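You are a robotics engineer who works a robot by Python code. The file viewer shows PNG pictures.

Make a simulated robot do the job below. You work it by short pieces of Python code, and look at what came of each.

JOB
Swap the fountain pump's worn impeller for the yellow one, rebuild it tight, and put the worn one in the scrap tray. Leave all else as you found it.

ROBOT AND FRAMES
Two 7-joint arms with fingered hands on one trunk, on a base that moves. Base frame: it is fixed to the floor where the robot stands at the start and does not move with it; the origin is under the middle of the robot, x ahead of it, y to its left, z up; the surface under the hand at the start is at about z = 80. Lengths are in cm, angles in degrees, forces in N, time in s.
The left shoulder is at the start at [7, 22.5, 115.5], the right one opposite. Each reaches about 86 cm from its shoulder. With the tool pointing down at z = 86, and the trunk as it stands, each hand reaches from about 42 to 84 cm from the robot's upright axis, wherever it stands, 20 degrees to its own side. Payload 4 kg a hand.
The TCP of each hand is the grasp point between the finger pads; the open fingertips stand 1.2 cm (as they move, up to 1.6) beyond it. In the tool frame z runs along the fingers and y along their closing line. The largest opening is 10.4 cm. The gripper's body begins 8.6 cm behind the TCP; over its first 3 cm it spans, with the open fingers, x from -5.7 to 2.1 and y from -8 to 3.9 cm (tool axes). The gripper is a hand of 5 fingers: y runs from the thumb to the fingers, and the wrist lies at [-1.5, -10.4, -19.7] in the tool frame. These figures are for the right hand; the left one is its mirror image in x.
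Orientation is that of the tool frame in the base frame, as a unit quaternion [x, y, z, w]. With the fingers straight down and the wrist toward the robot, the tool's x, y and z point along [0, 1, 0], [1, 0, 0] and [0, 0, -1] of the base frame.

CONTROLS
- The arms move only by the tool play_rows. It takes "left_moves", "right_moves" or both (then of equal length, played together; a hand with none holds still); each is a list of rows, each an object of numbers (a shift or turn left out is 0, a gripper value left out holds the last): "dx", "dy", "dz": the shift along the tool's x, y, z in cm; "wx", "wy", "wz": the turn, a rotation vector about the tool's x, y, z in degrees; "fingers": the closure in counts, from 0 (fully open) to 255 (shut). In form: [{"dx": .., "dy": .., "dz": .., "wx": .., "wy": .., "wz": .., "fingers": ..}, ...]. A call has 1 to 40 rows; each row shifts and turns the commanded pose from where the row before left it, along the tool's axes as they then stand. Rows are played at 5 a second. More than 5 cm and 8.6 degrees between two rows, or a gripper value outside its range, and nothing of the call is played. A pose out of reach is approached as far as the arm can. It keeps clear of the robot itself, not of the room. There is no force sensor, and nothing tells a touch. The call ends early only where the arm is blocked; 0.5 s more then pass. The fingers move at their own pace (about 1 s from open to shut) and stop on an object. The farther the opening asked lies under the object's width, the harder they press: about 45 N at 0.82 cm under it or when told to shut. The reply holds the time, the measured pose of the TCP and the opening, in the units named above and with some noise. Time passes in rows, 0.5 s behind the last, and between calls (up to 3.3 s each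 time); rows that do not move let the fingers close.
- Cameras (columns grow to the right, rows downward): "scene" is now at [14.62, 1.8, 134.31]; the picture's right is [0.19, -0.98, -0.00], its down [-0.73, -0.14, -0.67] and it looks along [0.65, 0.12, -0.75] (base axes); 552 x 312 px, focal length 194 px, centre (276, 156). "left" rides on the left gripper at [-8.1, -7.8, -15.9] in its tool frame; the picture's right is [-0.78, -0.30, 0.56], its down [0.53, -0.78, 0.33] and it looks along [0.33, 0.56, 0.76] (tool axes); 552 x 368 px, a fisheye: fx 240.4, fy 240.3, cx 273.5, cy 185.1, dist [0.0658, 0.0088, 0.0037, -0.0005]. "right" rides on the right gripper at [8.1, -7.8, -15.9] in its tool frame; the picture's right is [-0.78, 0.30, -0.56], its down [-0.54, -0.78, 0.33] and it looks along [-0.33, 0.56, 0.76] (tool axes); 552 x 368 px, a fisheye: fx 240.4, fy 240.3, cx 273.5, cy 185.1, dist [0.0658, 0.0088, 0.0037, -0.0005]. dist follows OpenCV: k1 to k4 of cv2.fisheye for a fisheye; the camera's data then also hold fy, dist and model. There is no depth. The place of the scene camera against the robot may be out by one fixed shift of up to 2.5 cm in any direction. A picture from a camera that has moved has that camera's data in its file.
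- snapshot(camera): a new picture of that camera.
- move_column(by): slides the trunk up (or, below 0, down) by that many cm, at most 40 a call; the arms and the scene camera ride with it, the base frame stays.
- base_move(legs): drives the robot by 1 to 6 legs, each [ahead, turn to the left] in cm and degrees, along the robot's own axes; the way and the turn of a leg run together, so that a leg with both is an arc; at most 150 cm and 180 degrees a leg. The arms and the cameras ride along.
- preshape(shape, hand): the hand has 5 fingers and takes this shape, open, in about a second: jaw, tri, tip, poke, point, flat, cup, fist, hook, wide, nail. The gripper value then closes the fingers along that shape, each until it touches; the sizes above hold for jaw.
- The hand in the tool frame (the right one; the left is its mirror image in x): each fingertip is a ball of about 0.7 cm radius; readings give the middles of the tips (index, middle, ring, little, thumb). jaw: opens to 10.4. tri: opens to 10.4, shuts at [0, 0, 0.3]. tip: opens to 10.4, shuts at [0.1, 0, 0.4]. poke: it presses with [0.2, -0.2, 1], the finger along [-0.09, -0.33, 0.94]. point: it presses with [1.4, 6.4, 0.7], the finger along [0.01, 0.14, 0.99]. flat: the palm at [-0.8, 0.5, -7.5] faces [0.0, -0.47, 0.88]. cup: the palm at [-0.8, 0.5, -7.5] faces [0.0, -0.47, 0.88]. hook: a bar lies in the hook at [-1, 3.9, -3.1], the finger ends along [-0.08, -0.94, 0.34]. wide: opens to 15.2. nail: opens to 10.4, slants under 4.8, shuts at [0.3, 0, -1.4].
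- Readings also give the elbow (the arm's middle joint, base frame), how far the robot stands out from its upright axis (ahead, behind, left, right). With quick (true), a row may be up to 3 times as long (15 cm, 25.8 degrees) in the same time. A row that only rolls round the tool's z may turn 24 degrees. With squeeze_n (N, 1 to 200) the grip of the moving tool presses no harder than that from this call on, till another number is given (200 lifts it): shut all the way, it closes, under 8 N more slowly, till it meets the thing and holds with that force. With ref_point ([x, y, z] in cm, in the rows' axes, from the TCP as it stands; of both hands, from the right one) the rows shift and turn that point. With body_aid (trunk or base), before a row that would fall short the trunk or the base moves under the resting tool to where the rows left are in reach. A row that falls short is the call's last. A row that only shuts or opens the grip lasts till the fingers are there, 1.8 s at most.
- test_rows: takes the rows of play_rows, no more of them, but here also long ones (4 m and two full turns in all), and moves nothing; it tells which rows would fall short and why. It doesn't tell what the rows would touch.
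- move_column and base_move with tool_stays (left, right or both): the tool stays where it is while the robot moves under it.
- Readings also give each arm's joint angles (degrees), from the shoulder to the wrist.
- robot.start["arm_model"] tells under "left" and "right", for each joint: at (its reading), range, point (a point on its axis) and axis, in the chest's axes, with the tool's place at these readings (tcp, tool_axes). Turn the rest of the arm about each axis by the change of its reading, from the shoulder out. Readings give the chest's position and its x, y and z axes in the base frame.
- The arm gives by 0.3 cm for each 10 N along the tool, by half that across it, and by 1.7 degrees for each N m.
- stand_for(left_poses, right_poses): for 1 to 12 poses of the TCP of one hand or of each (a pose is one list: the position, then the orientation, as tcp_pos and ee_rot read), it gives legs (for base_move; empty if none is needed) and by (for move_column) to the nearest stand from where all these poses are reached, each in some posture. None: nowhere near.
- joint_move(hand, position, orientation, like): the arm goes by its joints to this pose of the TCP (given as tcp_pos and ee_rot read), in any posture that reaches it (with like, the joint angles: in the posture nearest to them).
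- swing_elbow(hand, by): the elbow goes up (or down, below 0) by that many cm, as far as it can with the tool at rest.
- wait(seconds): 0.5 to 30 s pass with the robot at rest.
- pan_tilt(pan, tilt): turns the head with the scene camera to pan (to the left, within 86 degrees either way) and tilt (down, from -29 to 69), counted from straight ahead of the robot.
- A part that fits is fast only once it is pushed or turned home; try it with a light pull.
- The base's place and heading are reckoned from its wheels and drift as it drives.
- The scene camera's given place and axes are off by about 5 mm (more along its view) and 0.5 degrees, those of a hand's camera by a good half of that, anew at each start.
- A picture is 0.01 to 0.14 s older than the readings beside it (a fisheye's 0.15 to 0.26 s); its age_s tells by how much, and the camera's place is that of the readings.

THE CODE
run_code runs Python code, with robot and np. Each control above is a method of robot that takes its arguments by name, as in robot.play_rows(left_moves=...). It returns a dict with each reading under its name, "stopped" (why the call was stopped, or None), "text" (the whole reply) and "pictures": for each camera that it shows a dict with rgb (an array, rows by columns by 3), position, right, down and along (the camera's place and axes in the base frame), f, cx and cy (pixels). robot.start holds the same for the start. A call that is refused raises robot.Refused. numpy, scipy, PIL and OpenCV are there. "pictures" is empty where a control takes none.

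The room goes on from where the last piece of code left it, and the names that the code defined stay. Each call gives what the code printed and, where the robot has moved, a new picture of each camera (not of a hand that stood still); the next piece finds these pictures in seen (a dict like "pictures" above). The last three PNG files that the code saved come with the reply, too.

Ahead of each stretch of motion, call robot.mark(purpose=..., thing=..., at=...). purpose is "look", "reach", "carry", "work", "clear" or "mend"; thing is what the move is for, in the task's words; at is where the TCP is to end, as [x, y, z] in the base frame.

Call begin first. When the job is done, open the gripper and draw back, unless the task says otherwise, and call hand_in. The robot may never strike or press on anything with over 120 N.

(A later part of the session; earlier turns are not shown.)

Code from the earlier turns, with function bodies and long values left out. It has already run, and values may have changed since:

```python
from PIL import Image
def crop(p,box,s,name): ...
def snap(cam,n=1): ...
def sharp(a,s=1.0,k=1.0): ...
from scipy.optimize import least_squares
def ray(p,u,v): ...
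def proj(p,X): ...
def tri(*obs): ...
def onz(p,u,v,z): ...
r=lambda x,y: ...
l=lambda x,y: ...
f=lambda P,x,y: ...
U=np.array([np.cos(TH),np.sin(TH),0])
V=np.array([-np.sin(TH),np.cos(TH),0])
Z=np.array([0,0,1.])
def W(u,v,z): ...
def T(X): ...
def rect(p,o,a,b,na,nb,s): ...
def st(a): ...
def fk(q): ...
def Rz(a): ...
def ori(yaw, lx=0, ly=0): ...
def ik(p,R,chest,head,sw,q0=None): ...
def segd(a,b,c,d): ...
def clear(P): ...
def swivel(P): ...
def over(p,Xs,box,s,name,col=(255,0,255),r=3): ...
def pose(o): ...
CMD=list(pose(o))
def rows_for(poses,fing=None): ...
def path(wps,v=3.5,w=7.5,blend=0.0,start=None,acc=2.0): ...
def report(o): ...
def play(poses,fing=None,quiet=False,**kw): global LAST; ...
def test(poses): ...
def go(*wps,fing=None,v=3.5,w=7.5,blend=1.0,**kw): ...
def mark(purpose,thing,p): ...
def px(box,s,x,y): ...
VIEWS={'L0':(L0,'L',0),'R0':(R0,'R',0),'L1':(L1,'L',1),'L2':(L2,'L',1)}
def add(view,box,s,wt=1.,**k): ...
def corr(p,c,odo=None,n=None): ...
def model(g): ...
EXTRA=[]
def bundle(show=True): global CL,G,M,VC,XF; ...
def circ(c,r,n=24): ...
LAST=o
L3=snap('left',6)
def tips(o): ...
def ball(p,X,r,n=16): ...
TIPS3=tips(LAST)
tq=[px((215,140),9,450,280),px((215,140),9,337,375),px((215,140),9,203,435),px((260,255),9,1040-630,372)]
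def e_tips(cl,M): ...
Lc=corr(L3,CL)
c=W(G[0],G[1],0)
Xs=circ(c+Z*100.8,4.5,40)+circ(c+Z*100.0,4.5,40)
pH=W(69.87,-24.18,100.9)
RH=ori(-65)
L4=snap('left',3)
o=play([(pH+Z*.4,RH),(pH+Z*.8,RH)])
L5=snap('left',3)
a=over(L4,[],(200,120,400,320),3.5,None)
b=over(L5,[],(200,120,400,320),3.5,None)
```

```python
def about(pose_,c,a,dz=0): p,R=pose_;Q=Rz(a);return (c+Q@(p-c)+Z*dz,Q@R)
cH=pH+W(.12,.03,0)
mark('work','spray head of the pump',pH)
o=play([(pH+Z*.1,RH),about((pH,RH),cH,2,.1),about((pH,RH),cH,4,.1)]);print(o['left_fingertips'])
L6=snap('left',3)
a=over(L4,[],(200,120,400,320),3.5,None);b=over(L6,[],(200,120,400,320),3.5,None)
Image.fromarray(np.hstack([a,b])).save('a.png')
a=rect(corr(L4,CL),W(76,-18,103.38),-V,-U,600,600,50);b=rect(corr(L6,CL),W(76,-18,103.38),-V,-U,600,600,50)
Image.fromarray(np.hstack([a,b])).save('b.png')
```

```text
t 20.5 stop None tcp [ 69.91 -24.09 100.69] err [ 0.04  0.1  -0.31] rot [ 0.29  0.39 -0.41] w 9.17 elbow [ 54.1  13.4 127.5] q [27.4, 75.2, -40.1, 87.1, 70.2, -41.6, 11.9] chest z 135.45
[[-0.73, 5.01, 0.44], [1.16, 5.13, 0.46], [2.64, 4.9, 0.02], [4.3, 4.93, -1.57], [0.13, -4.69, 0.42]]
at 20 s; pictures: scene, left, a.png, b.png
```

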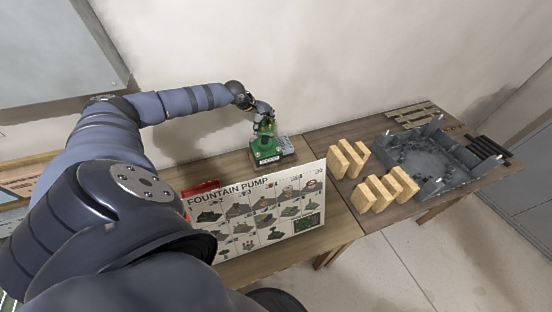

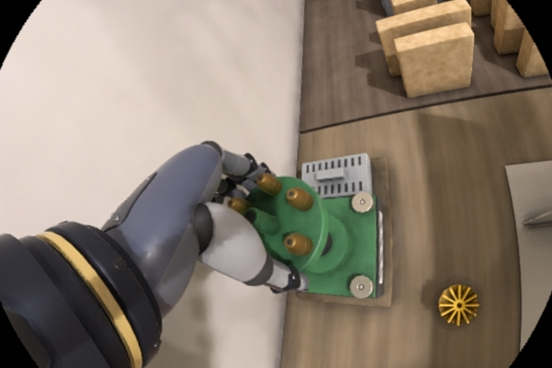

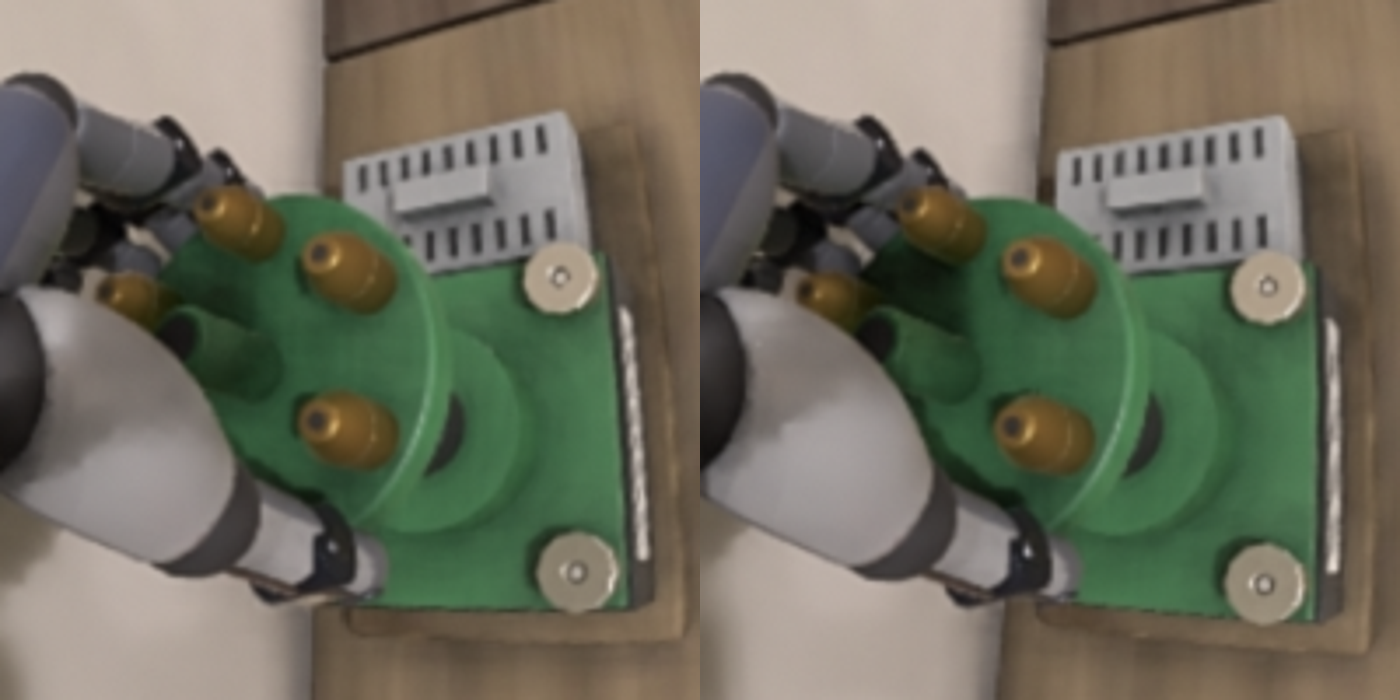

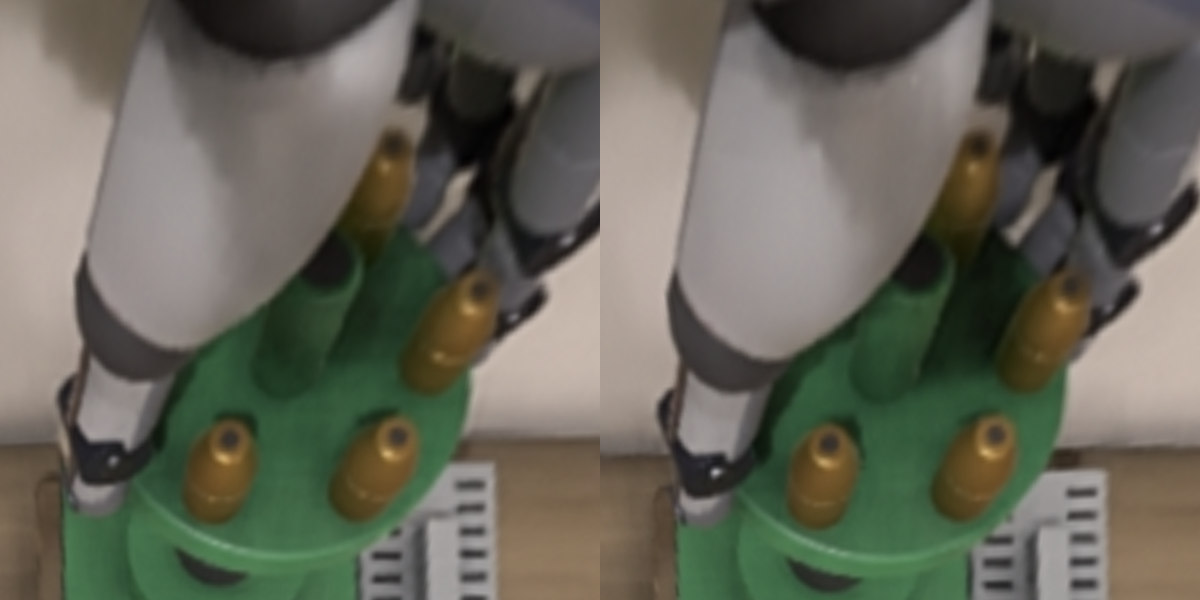

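```python
mark('work','spray head of the pump',pH+Z*.3)
ps=[about((pH,RH),cH,a,.25) for a in np.r_[10,np.arange(18,91,9)]]
print(test(ps))
o=play(ps);print(o['left_fingertips'])
L7=snap('left',4)
crop(L7,(180,100,440,360),4,'a.png')
b=rect(corr(L7,CL),W(76,-18,103.38),-V,-U,600,600,50)
Image.fromarray(b).save('b.png')
```

```text
every row is in reach
left fingertips at the last pose, as now bent (base frame): [[78.3, -4.7, 100.7], [77.2, -3.2, 100.8], [76.1, -2.1, 101.2], [75.1, -0.8, 102.7], [70.2, -10.1, 100.8]]
t 22.9 stop None tcp [ 70.12 -24.3  101.12] err [ 0.1  -0.03 -0.03] rot [-0.27  0.22 -0.55] w 9.15 elbow [ 52.3   3.1 120. ] q [38.6, 52.5, -37.4, 83.5, 24.5, -100.8, 98.7] chest z 135.31
[[-0.6, 5.07, 0.47], [1.16, 5.13, 0.46], [2.64, 4.9, 0.02], [4.3, 4.93, -1.57], [-0.11, -4.73, 0.49]]
at 23 s; pictures: scene, left, a.png, b.png
```

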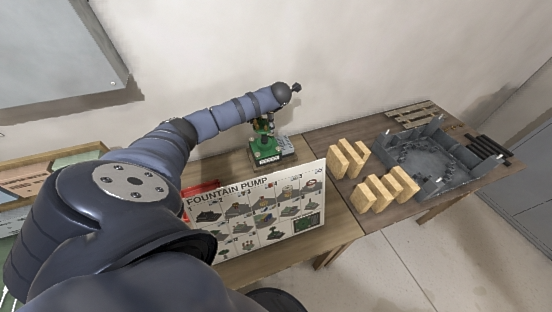

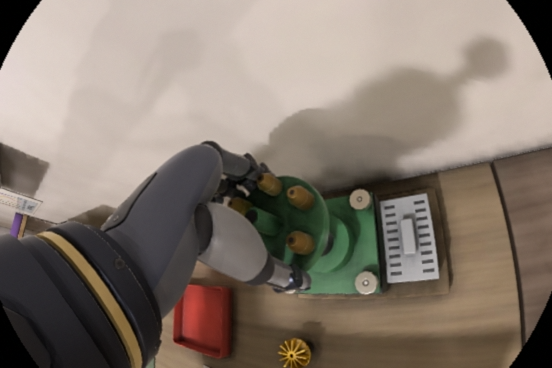

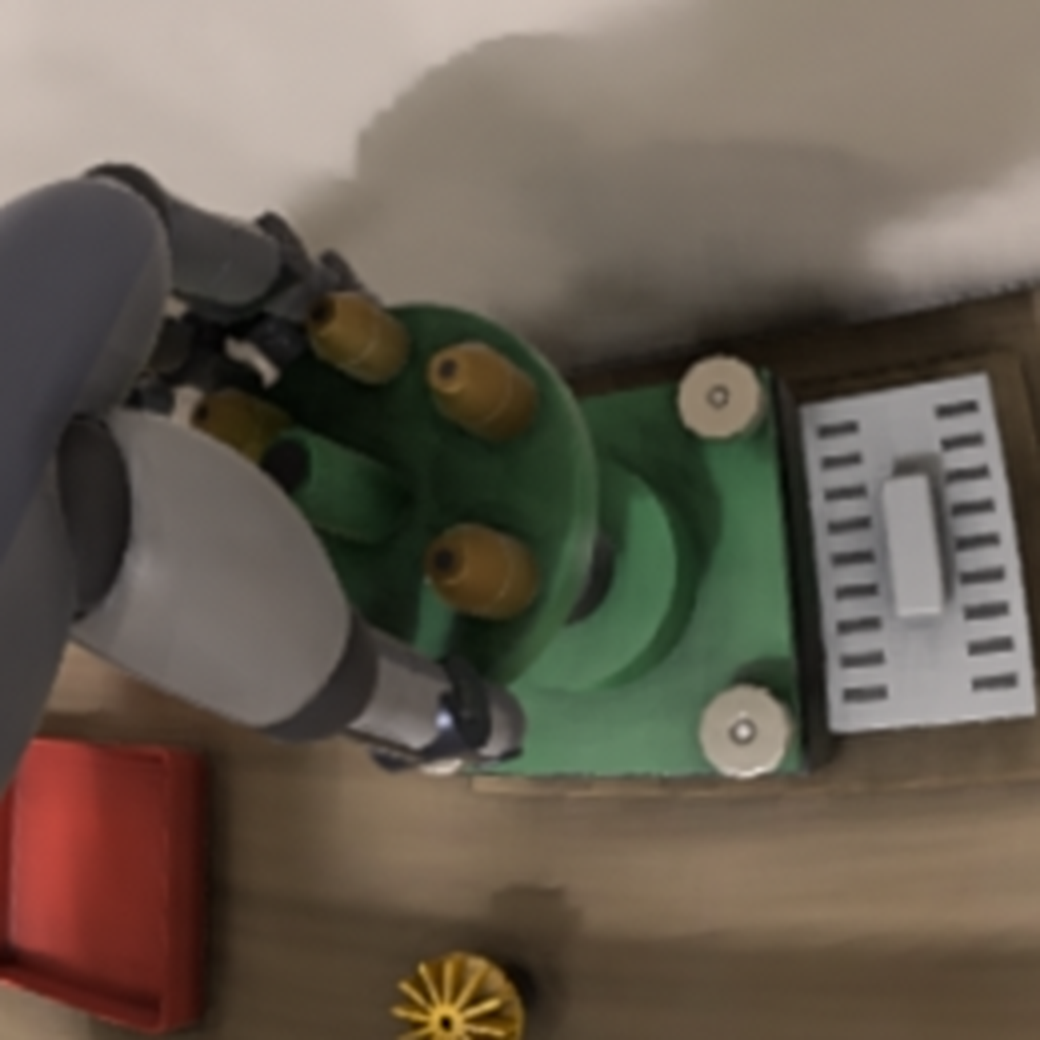

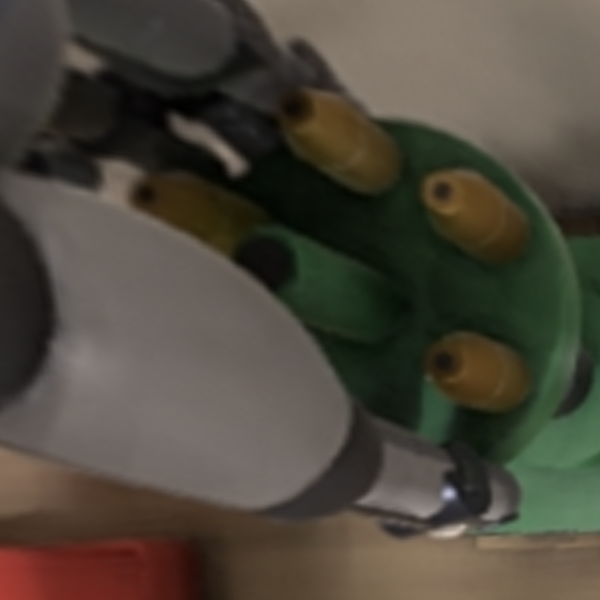

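```python
p,R=CMD
mark('work','spray head of the pump',p+Z*.6)
o=play([(p+Z*.3,R),(p+Z*.6,R)]);print(o['left_fingertips'])
L8=snap('left',3)
a=over(L7,[],(200,120,400,320),3.5,None);b=over(L8,[],(200,120,400,320),3.5,None)
Image.fromarray(np.hstack([a,b])).save('a.png')
```

```text
t 23.6 stop None tcp [ 70.23 -24.26 101.14] err [ 0.21  0.01 -0.61] rot [-0.03  0.32 -0.45] w 9.16 elbow [ 52.3   3.1 120. ] q [38.7, 52.5, -37.4, 83.7, 24.5, -101.4, 98.7] chest z 135.3
[[-0.6, 5.07, 0.47], [1.13, 5.02, 0.52], [2.64, 4.9, 0.02], [4.3, 4.93, -1.57], [-0.11, -4.73, 0.49]]
at 24 s; pictures: scene, a.png
```

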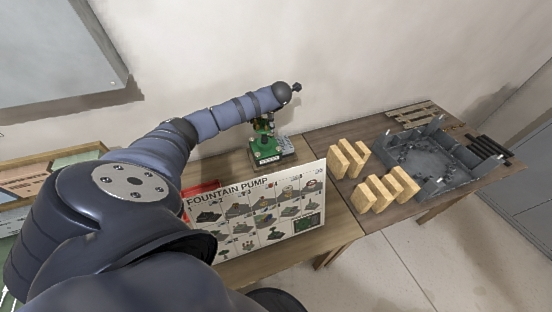

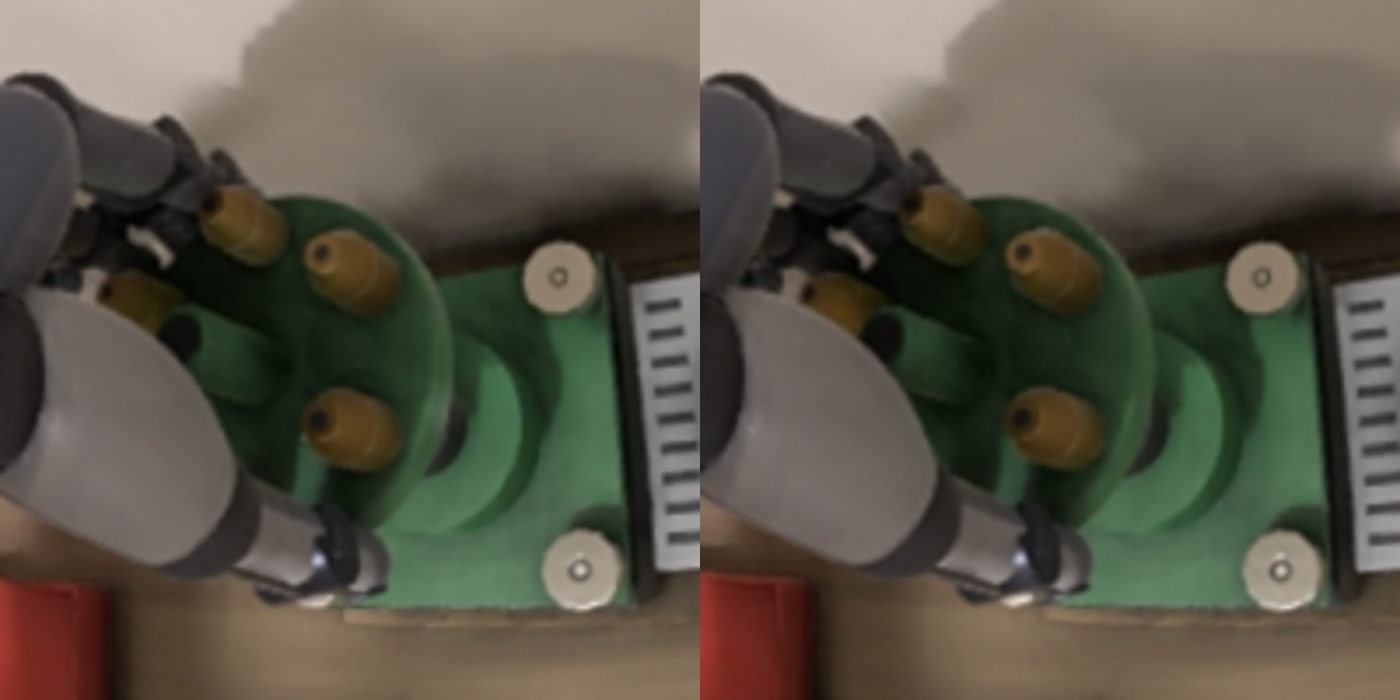

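```python
mark('work','spray head of the pump',pH+Z*.85)
ps=[about((pH,RH),cH,a,.85) for a in (84,76,68,60)]
o=play(ps);print(o['left_fingertips'])
L9=snap('left',3)
crop(L9,(180,100,440,360),4,'a.png')
```

```text
t 24.9 stop None tcp [ 70.12 -24.46 102.  ] err [ 0.16 -0.2   0.25] rot [ 0.07 -0.09 -0.15] w 9.06 elbow [ 53.8   8.6 122.8] q [33.2, 63.3, -38.4, 93.1, 31.4, -81.4, 79.8] chest z 135.34
[[-0.6, 5.07, 0.47], [1.34, 5.04, 0.44], [2.64, 4.9, 0.02], [4.3, 4.93, -1.57], [-0.04, -4.66, 0.4]]
at 25 s; pictures: scene, left, a.png
```

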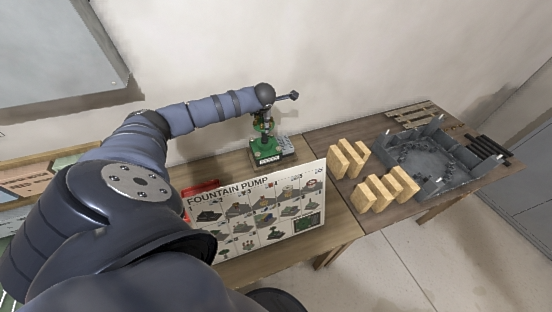

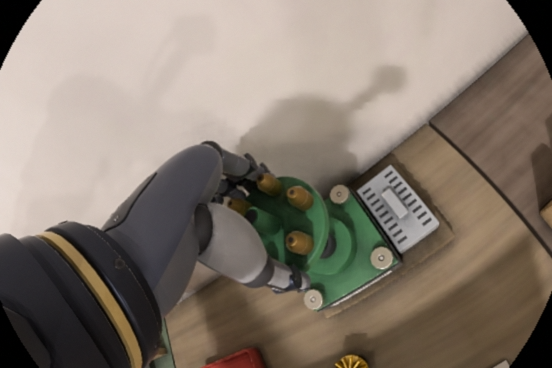

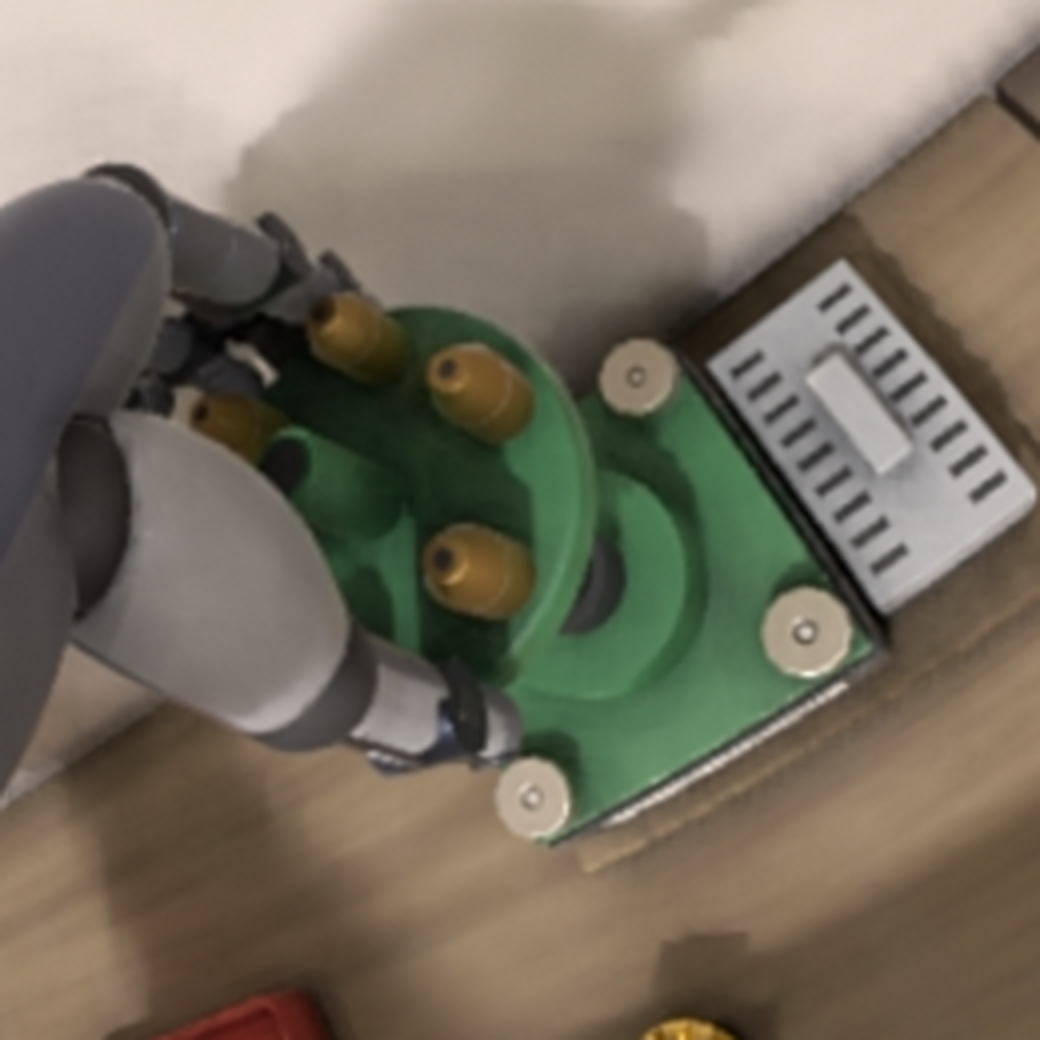

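```python
mark('carry','spray head of the pump',pH+Z*6)
ps=[about((pH,RH),cH,a,z) for a,z in ((55,1.4),(50,2.2),(45,3.2),(40,4.5),(37,5.5),(35,6))]
o=play(ps);print(o['left_fingertips'])
L10=snap('left',5);C5=snap('scene',4)
crop(L10,(180,100,440,360),4,'a.png');crop(C5,(225,80,315,170),10,'b.png')
```

```text
t 26.4 stop None tcp [ 70.11 -24.14 107.07] err [0.2  0.1  0.17] rot [ 0.15 -0.06  0.08] w 9.07 elbow [ 54.1  12.8 127.7] q [31.9, 74.0, -35.4, 97.9, 46.2, -66.6, 56.0] chest z 135.33
[[-0.56, 5.04, 0.56], [1.17, 5.12, 0.43], [2.64, 4.9, 0.02], [4.3, 4.93, -1.57], [0.01, -4.63, 0.44]]
at 26 s; pictures: scene, left, a.png, b.png
```

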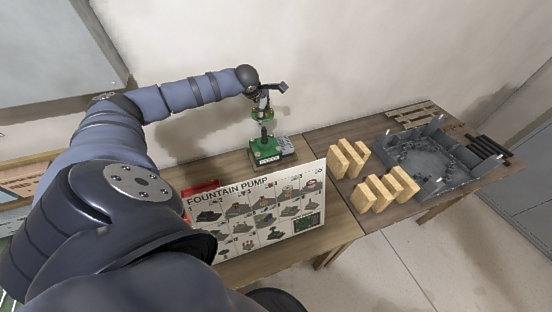

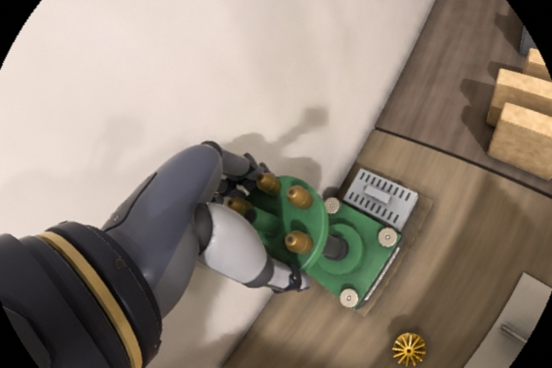

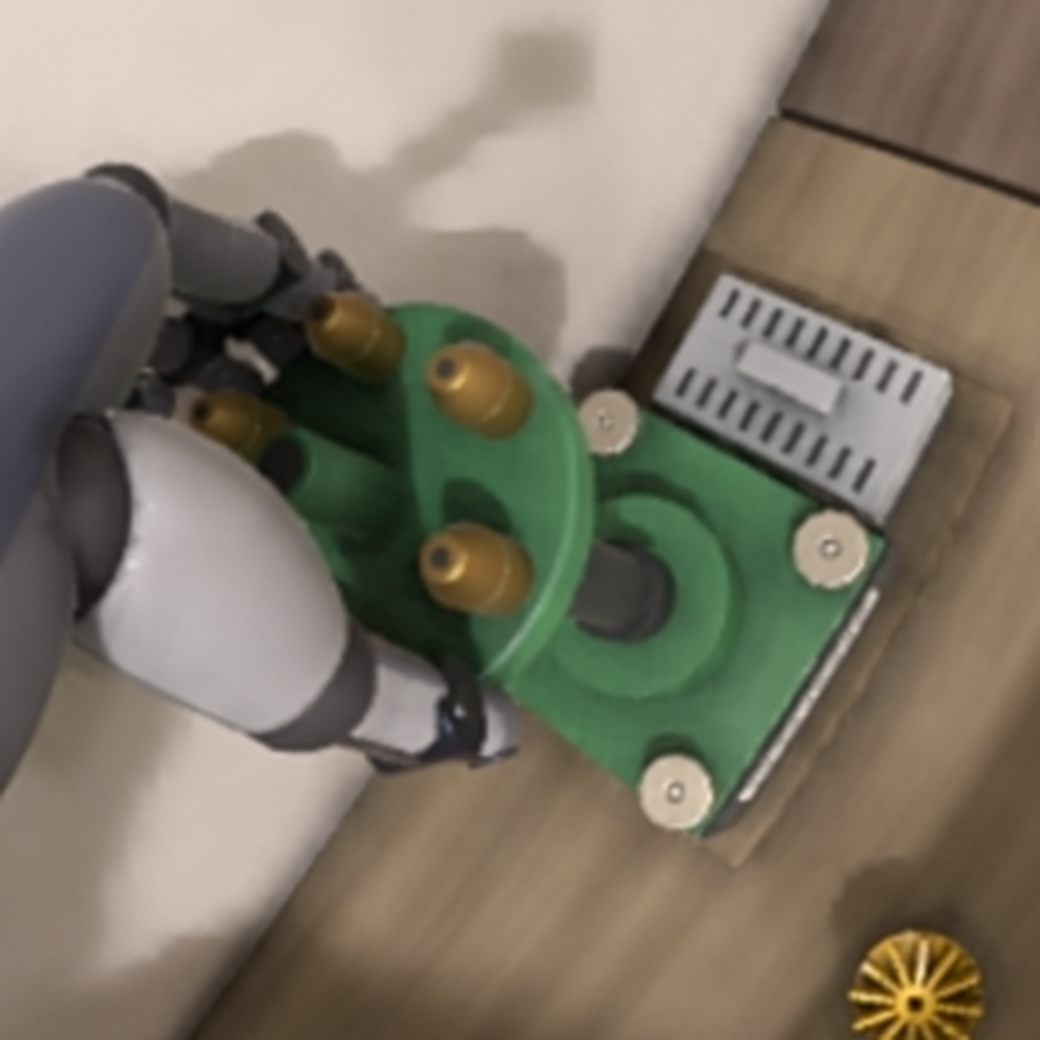

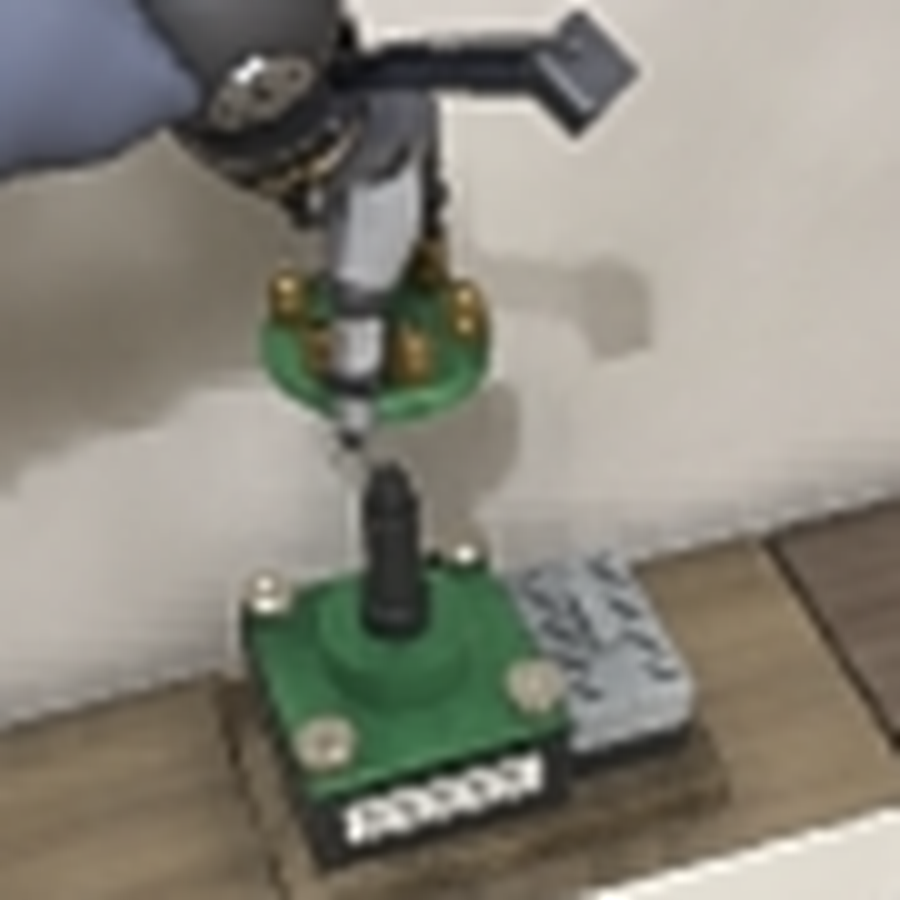

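```python
VIEWS.update(L7=(L7,'L',1),L9=(L9,'L',1),L10=(L10,'L',1))
add('L7',(180,100),4,1.3,nBR=(717,396),nFR=(743,731),imp=(447,1022))
add('L9',(180,100),4,1.3,nBR=(636,377),nFR=(805,632),nFL=(532,797))
add('L10',(180,100),4,1.3,nBR=(604,421),nFR=(830,548),nFL=(676,792),imp=(915,1003))
add('L10',(180,100),4,.5,tBR=(782,111));add('L9',(180,100),4,.5,tBR=(997,88))
bundle();print(e_tips(CL,M))
c=W(G[0],G[1],0)
q=np.array([px((225,80),10,*a) for a in ((325,742),(535,687),(267,592),(465,553))])
def sc(x): p=dict(C5);p['position']=C5['position']+x;return p
s=least_squares(lambda x:np.r_[(proj(sc(x),np.array([M[k] for k in ('nFL','nFR','nBL','nBR')]))-q).ravel()/.3,x/1.5],np.zeros(3));SC=s.x;print(SC,s.fun)
for z in (91.4,94,97,98,99,100,101): print(z,(proj(sc(SC),c+Z*z)[0]+.5-[225,80])*10)
a=rect(VC['L10'],W(80,28,80),-V,-U,780,400,10);Image.fromarray(a).save('a.png')
print([T(onz(VC['L0'],x/2.5,y/2.5,82)) for x,y in ((855,588),(983,730),(812,866))])
```

```text
CL [-0.    0.48  0.1  -0.18  0.   -0.35] [0.12 0.15 0.15 0.08 0.07 0.13] CR [ 0.32  0.07  0.19 -0.02 -0.36 -0.06] odo [ 0.91 -0.25 -0.04]
G [ 70.24 -24.03   0.78   4.79  90.23   3.4  103.33   0.09 104.07] [0.06 0.05 0.25 0.03 0.18 0.03 0.12 0.3  0.13]
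imp [ 54.54 -17.2   85.  ]
tBR [ 80.95 -48.49  78.73]
cFL [ 64.14 -18.12  88.26]
cFR [ 64.28 -30.13  88.39]
bTR [ 41.55 -35.29 108.72]
foot [ 45.63 -35.24  80.45]
big [('L0', 'tBR', [-0.4, 0.9]), ('L3', 'tBR', [1.0, -0.3]), ('L7', 'nBR', [1.3, 0.3])]
[-0.09 -0.3   0.88 -0.99  0.42 -1.01 -1.25 -1.69]
[-0.09 -1.95  0.21] [ 0.2   0.35 -0.49  0.42  0.53  1.07 -0.12 -1.93 -0.06 -1.3   0.14]
91.4 [397.54 623.22]
94 [394.8  581.81]
97 [391.47 531.55]
98 [390.32 514.17]
99 [389.14 496.47]
100 [387.95 478.43]
101 [386.73 460.04]
[array([63.53, -0.26, 82.  ]), array([49.85, -1.03, 82.  ]), array([49.03, 14.62, 82.  ])]
at 26 s; pictures: a.png
```

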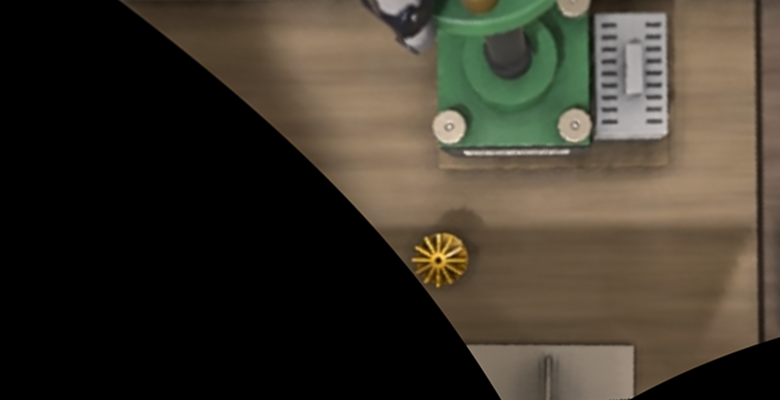

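```python
pPH=W(70.0,15,84.2);RPH=ori(-50)
ps=path([(W(69.5,-14,107),ori(-35)),(W(69.5,12,93),ori(-48)),(pPH+Z*4,RPH),(pPH,RPH)],v=3.5,blend=1.2)
print(len(ps),test(ps))
q=np.array(LAST['left_joint angles'])
for pp,RR in ps[::3]+[(pPH-Z*3,RPH)]:
    q,e,P=ik(pp,RR,np.array(LAST['chest position']),-49.2,-5,q);print(T(pp),round(e,2),round(clear(P),1),T(P[3]).round(0),q.round(0))
print(swivel(fk(LAST['left_joint angles'])[2]))
```

```text
16 every row is in reach
left fingertips at the last pose, as now bent (base frame): [[68.6, 27.4, 83.8], [69.6, 28.8, 83.9], [70.4, 30.2, 84.3], [71.3, 31.4, 85.8], [61.1, 33.7, 83.9]]
[ 69.84 -22.6  106.92] 0.0 22.6 [ 54.  14. 129.] [ 27.  77. -33. 100.  48. -64.  57.]
[ 69.53 -12.94 106.08] 0.0 22.9 [ 50.  23. 128.] [ 137.  107. -143.  108.   52.  -57.   42.]
[ 69.5   -4.15 101.7 ] 0.0 20.6 [ 44.  28. 126.] [ 123.  120. -132.  106.   58.  -48.   22.]
[69.5   4.56 97.01] 0.0 20.2 [ 39.  31. 124.] [ 121.  131. -130.   98.   72.  -42.   -7.]
[69.68 12.55 91.57] 0.0 21.8 [ 36.  31. 121.] [ 125.  137. -132.   84.   90.  -41.  -39.]
[70.  15.  84.2] 0.0 20.4 [ 37.  28. 118.] [ 135.  137. -141.   67.  100.  -39.  -59.]
[70.  15.  81.2] 0.0 19.2 [ 38.  27. 116.] [ 140.  137. -145.   61.  104.  -38.  -66.]
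-8.353891204437659
at 26 s; pictures: scene
```

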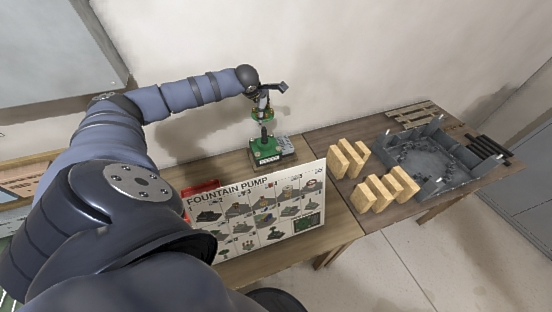

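```python
mark('carry','spray head of the pump',pPH)
o=play(ps)
L11=snap('left',5);C6=snap('scene',3)
crop(L11,(0,0,552,368),2.3,'a.png');crop(C6,(120,90,280,230),6,'b.png')
```

```text
t 30.6 stop None tcp [70.04 15.2  84.42] err [0.04 0.2  0.22] rot [-0.09 -0.14 -0.16] w 9.07 elbow [ 52.9  17.9 132.3] q [53.5, 86.8, -145.3, 67.1, 77.7, 38.2, 34.7] chest z 135.41
at 31 s; pictures: scene, left, a.png, b.png
```

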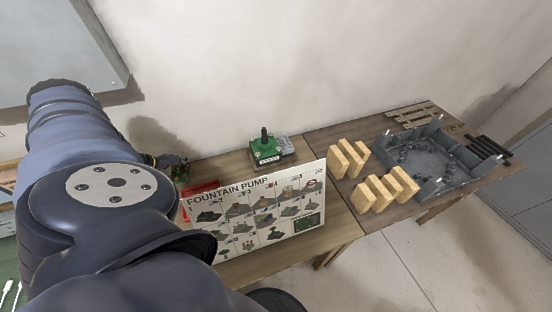

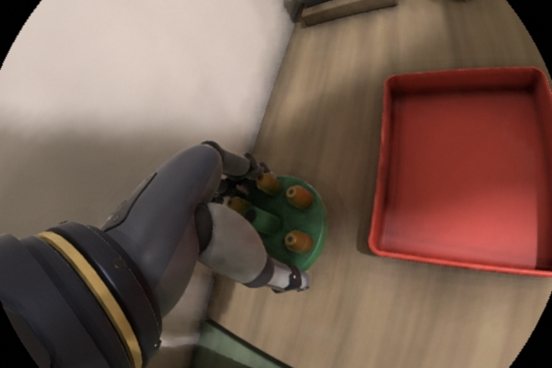

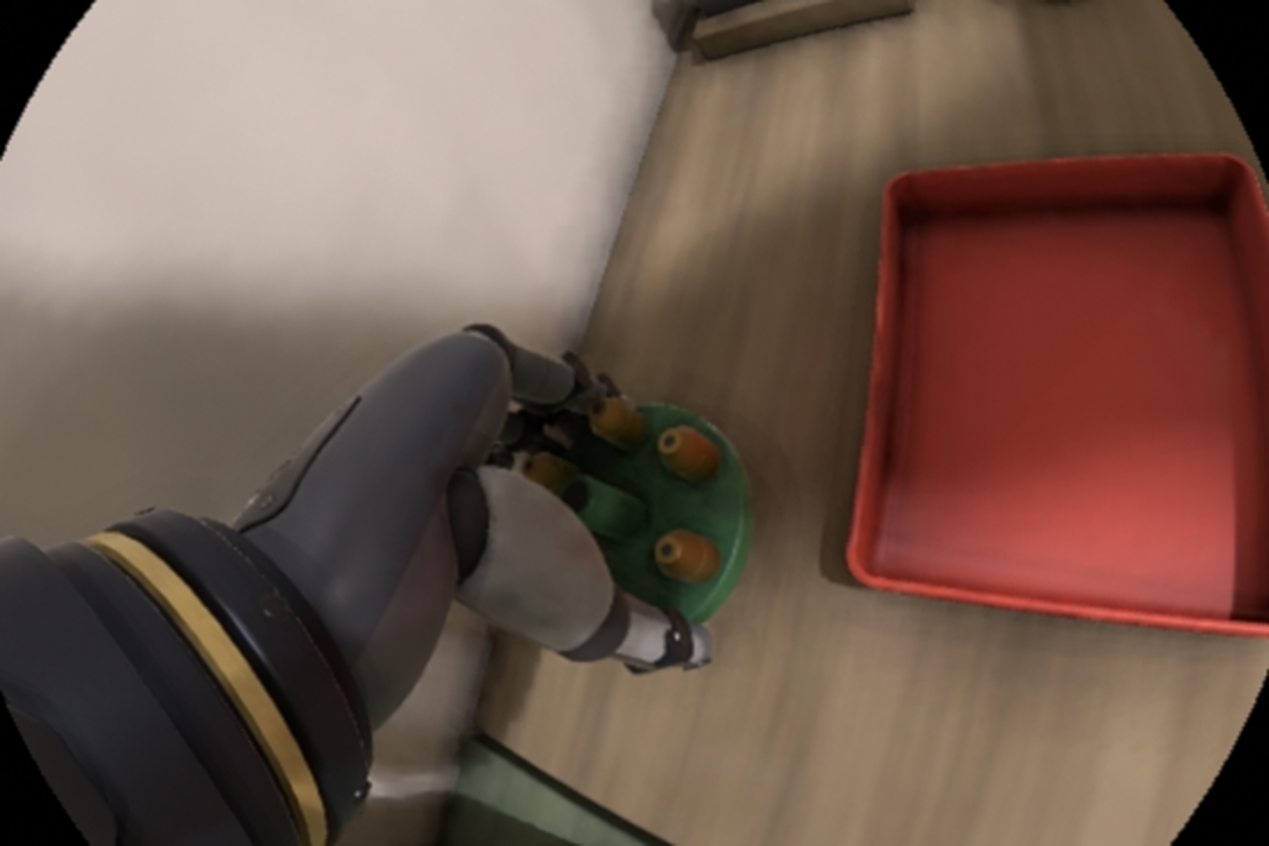

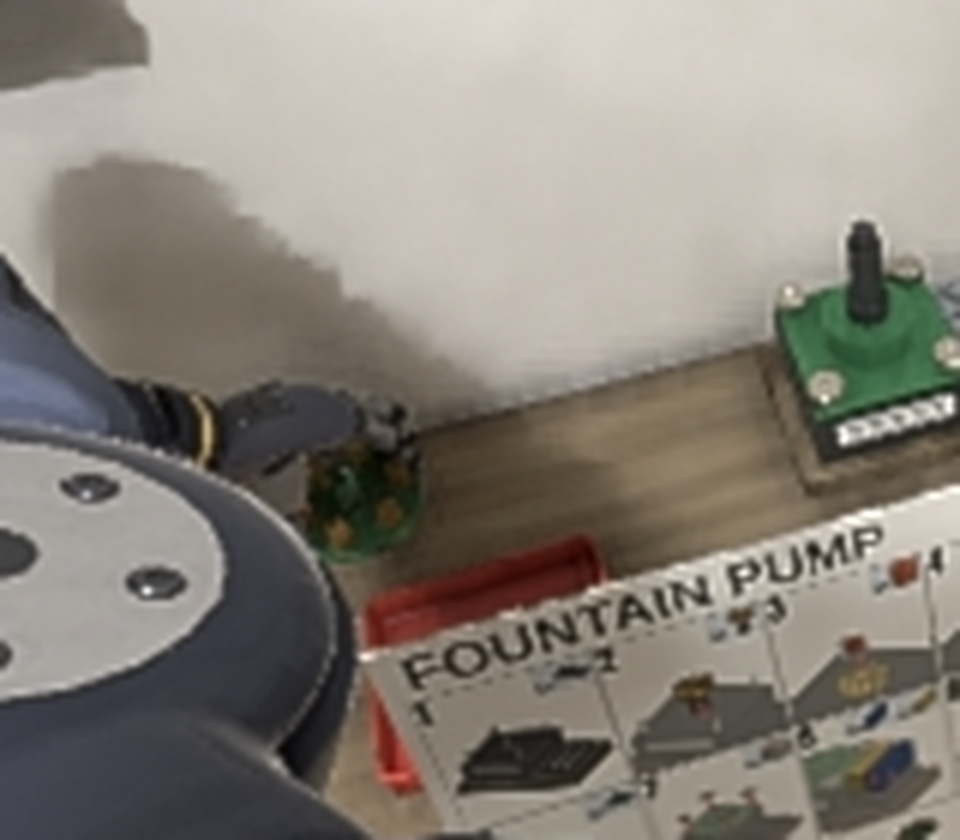

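```python
def err(o): return T(pose(o)[0]-CMD[0])
def touch_down(zs,thr=.17,base=None):
    p,R=CMD;e0=err(LAST)[2] if base is None else base
    for z in zs:
        q=p.copy();q[2]=z
        o=play(path([(q,R)],v=1.0,acc=1))
        if err(o)[2]-e0>thr: print('contact at',pose(o)[0][2]);return True
    return False
mark('carry','spray head of the pump',W(70,15,82))
touch_down([82.2,81.7,81.2])
print(LAST['left_fingertips'])
L12=snap('left',3)
a=over(L11,[],(200,120,400,320),3.5,None);b=over(L12,[],(200,120,400,320),3.5,None)
Image.fromarray(np.hstack([a,b])).save('a.png')
```

```text
t 31.5 stop None tcp [70.2  15.16 82.52] err [0.2  0.16 0.32] rot [-0.14  0.09 -0.16] w 9.09 elbow [ 53.7  15.9 130.3] q [47.6, 81.1, -146.2, 62.6, 84.5, 42.7, 34.8] chest z 135.44
t 32.2 stop None tcp [70.2  14.98 82.37] err [ 0.2  -0.02  0.67] rot [-0.14 -0.39 -0.16] w 9.09 elbow [ 53.6  16.2 129.6] q [43.2, 81.3, -140.8, 62.0, 83.6, 42.2, 34.9] chest z 135.41
contact at 82.37
[[-0.56, 5.04, 0.56], [1.08, 5.08, 0.52], [2.64, 4.9, 0.02], [4.3, 4.93, -1.57], [0.01, -4.63, 0.44]]
at 32 s; pictures: scene, left, a.png
```

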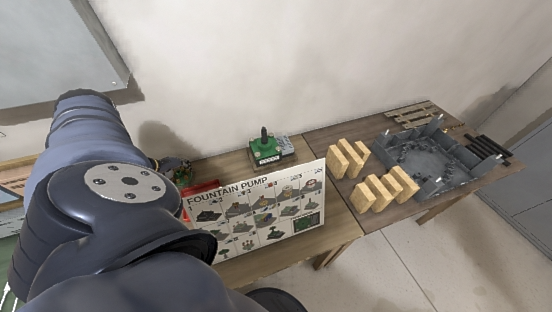

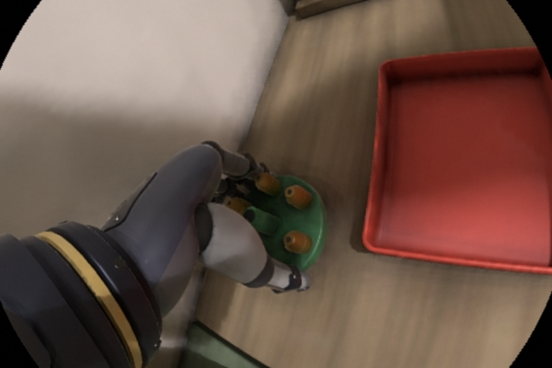

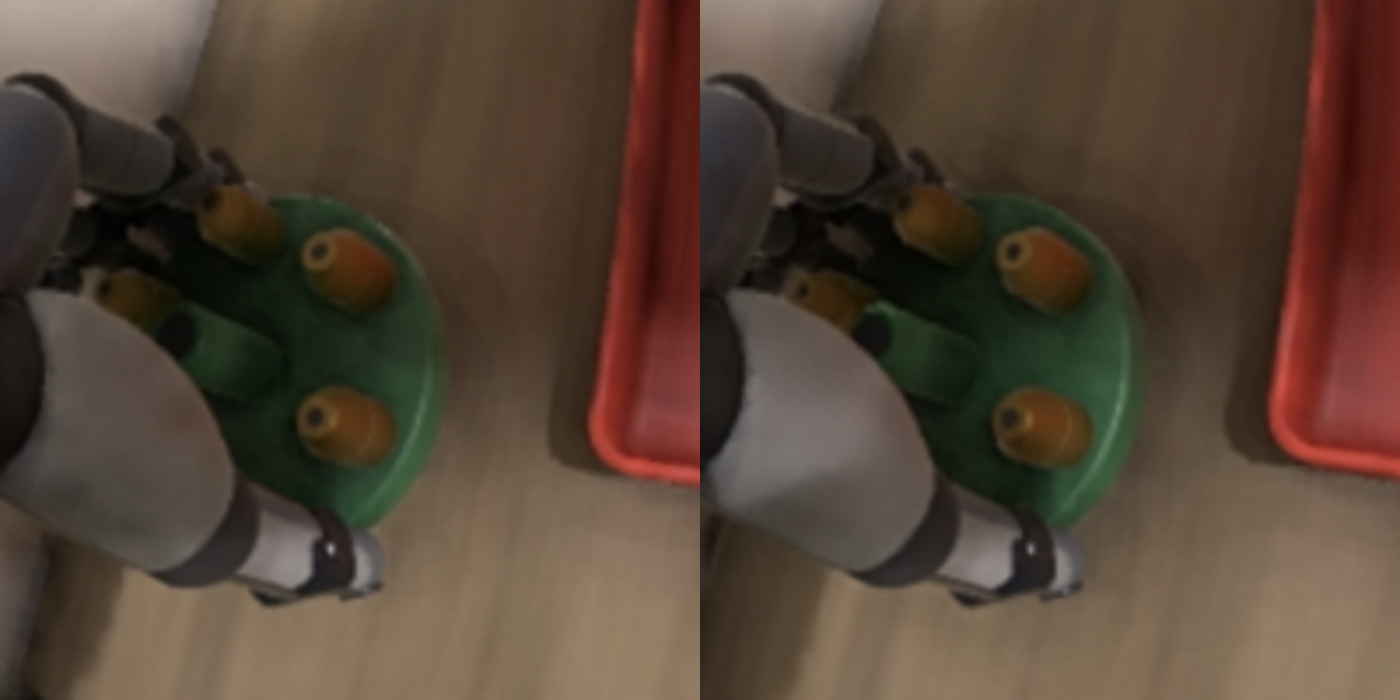

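```python
PARK={'head':(W(70.2,15.05,82.45),RPH)}
p,R=CMD;p=p.copy();p[2]=82.1
mark('clear','spray head of the pump',p+Z*7)
play([(p,R)],quiet=True);play([(p,R)],0)
L13=snap('left',3)
pR=W(G[0]-.15,G[1]-.05,102.5)
ps=path([(p+Z*6.5,R),(W(69,5,97),ori(-52)),(W(69.5,-17,106),ori(-62)),(pR,ori(-65))],v=3.5,blend=1.0)
print(len(ps),test(ps))
a=over(L12,[],(200,120,400,320),3.5,None);b=over(L13,[],(200,120,400,320),3.5,None)
Image.fromarray(np.hstack([a,b])).save('a.png')
```

```text
t 34.1 stop None tcp [70.17 14.92 82.24] err [ 0.17 -0.08  0.14] rot [ 0.14 -0.09 -0.16] w 9.76 elbow [ 53.6  16.2 129.8] q [43.7, 81.6, -140.7, 62.6, 83.0, 41.5, 34.8] chest z 135.45
16 every row is in reach
left fingertips at the last pose, as now bent (base frame): [[77.1, -11.9, 102.3], [78.5, -11.0, 102.2], [79.8, -10.1, 102.6], [80.9, -8.9, 104.5], [70.3, -2.5, 102.4]]
at 35 s; pictures: scene, left, a.png
```

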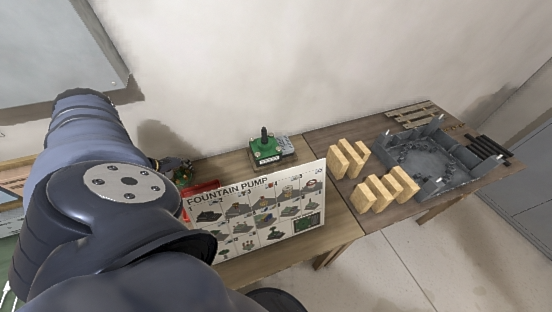

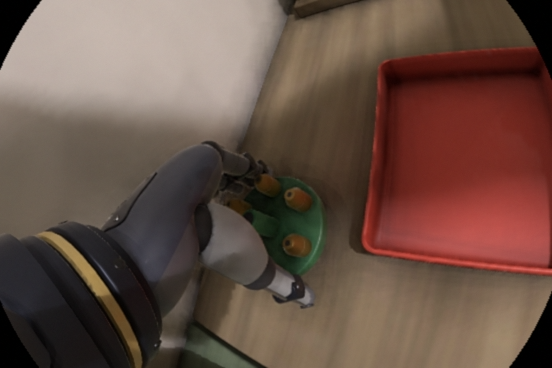

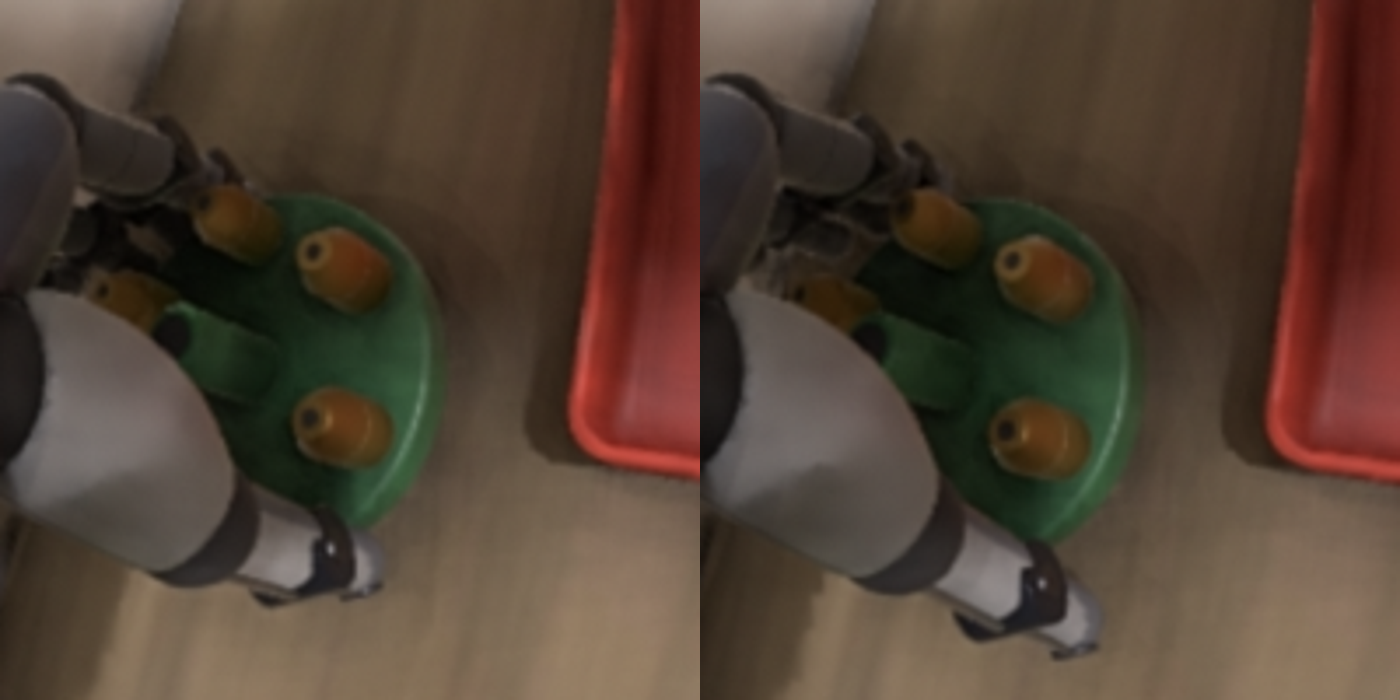

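```python
play(ps[:3],quiet=True); L14=snap('left',3)
mark('reach','riser of the pump',pR)
play(ps[3:])
o=robot.preshape(shape='tri',hand='left');LAST=o;report(o)
L15=snap('left',5)
crop(L14,(180,100,440,360),3,'b.png')
Xs=circ(c+Z*100.3,.75,12)+circ(c+Z*98.35,1.15,16)+circ(c+Z*91.4,1.4,16)+[M[k] for k in ('nFL','nFR','nBL','nBR')]
over(corr(L15,CL),Xs,(240,160,400,320),7,'a.png',r=2)
```

```text
t 41.5 stop None tcp [ 70.11 -24.14 102.51] err [ 0.02 -0.06  0.01] rot [ 0.21  0.25 -0.22] w 9.77 elbow [ 54.    0.5 146.5] q [-52.2, 128.7, -5.5, 86.3, 44.9, 8.0, 82.0] chest z 135.38
t 42.5 stop None tcp [ 70.14 -24.13 102.5 ] err [ 0.05 -0.05  0.  ] rot [ 0.22  0.14 -0.22] w 9.77 elbow [ 54.    0.5 146.5] q [-52.1, 128.6, -5.5, 86.3, 44.9, 7.9, 81.9] chest z 135.38
at 43 s; pictures: scene, left, b.png, a.png
```

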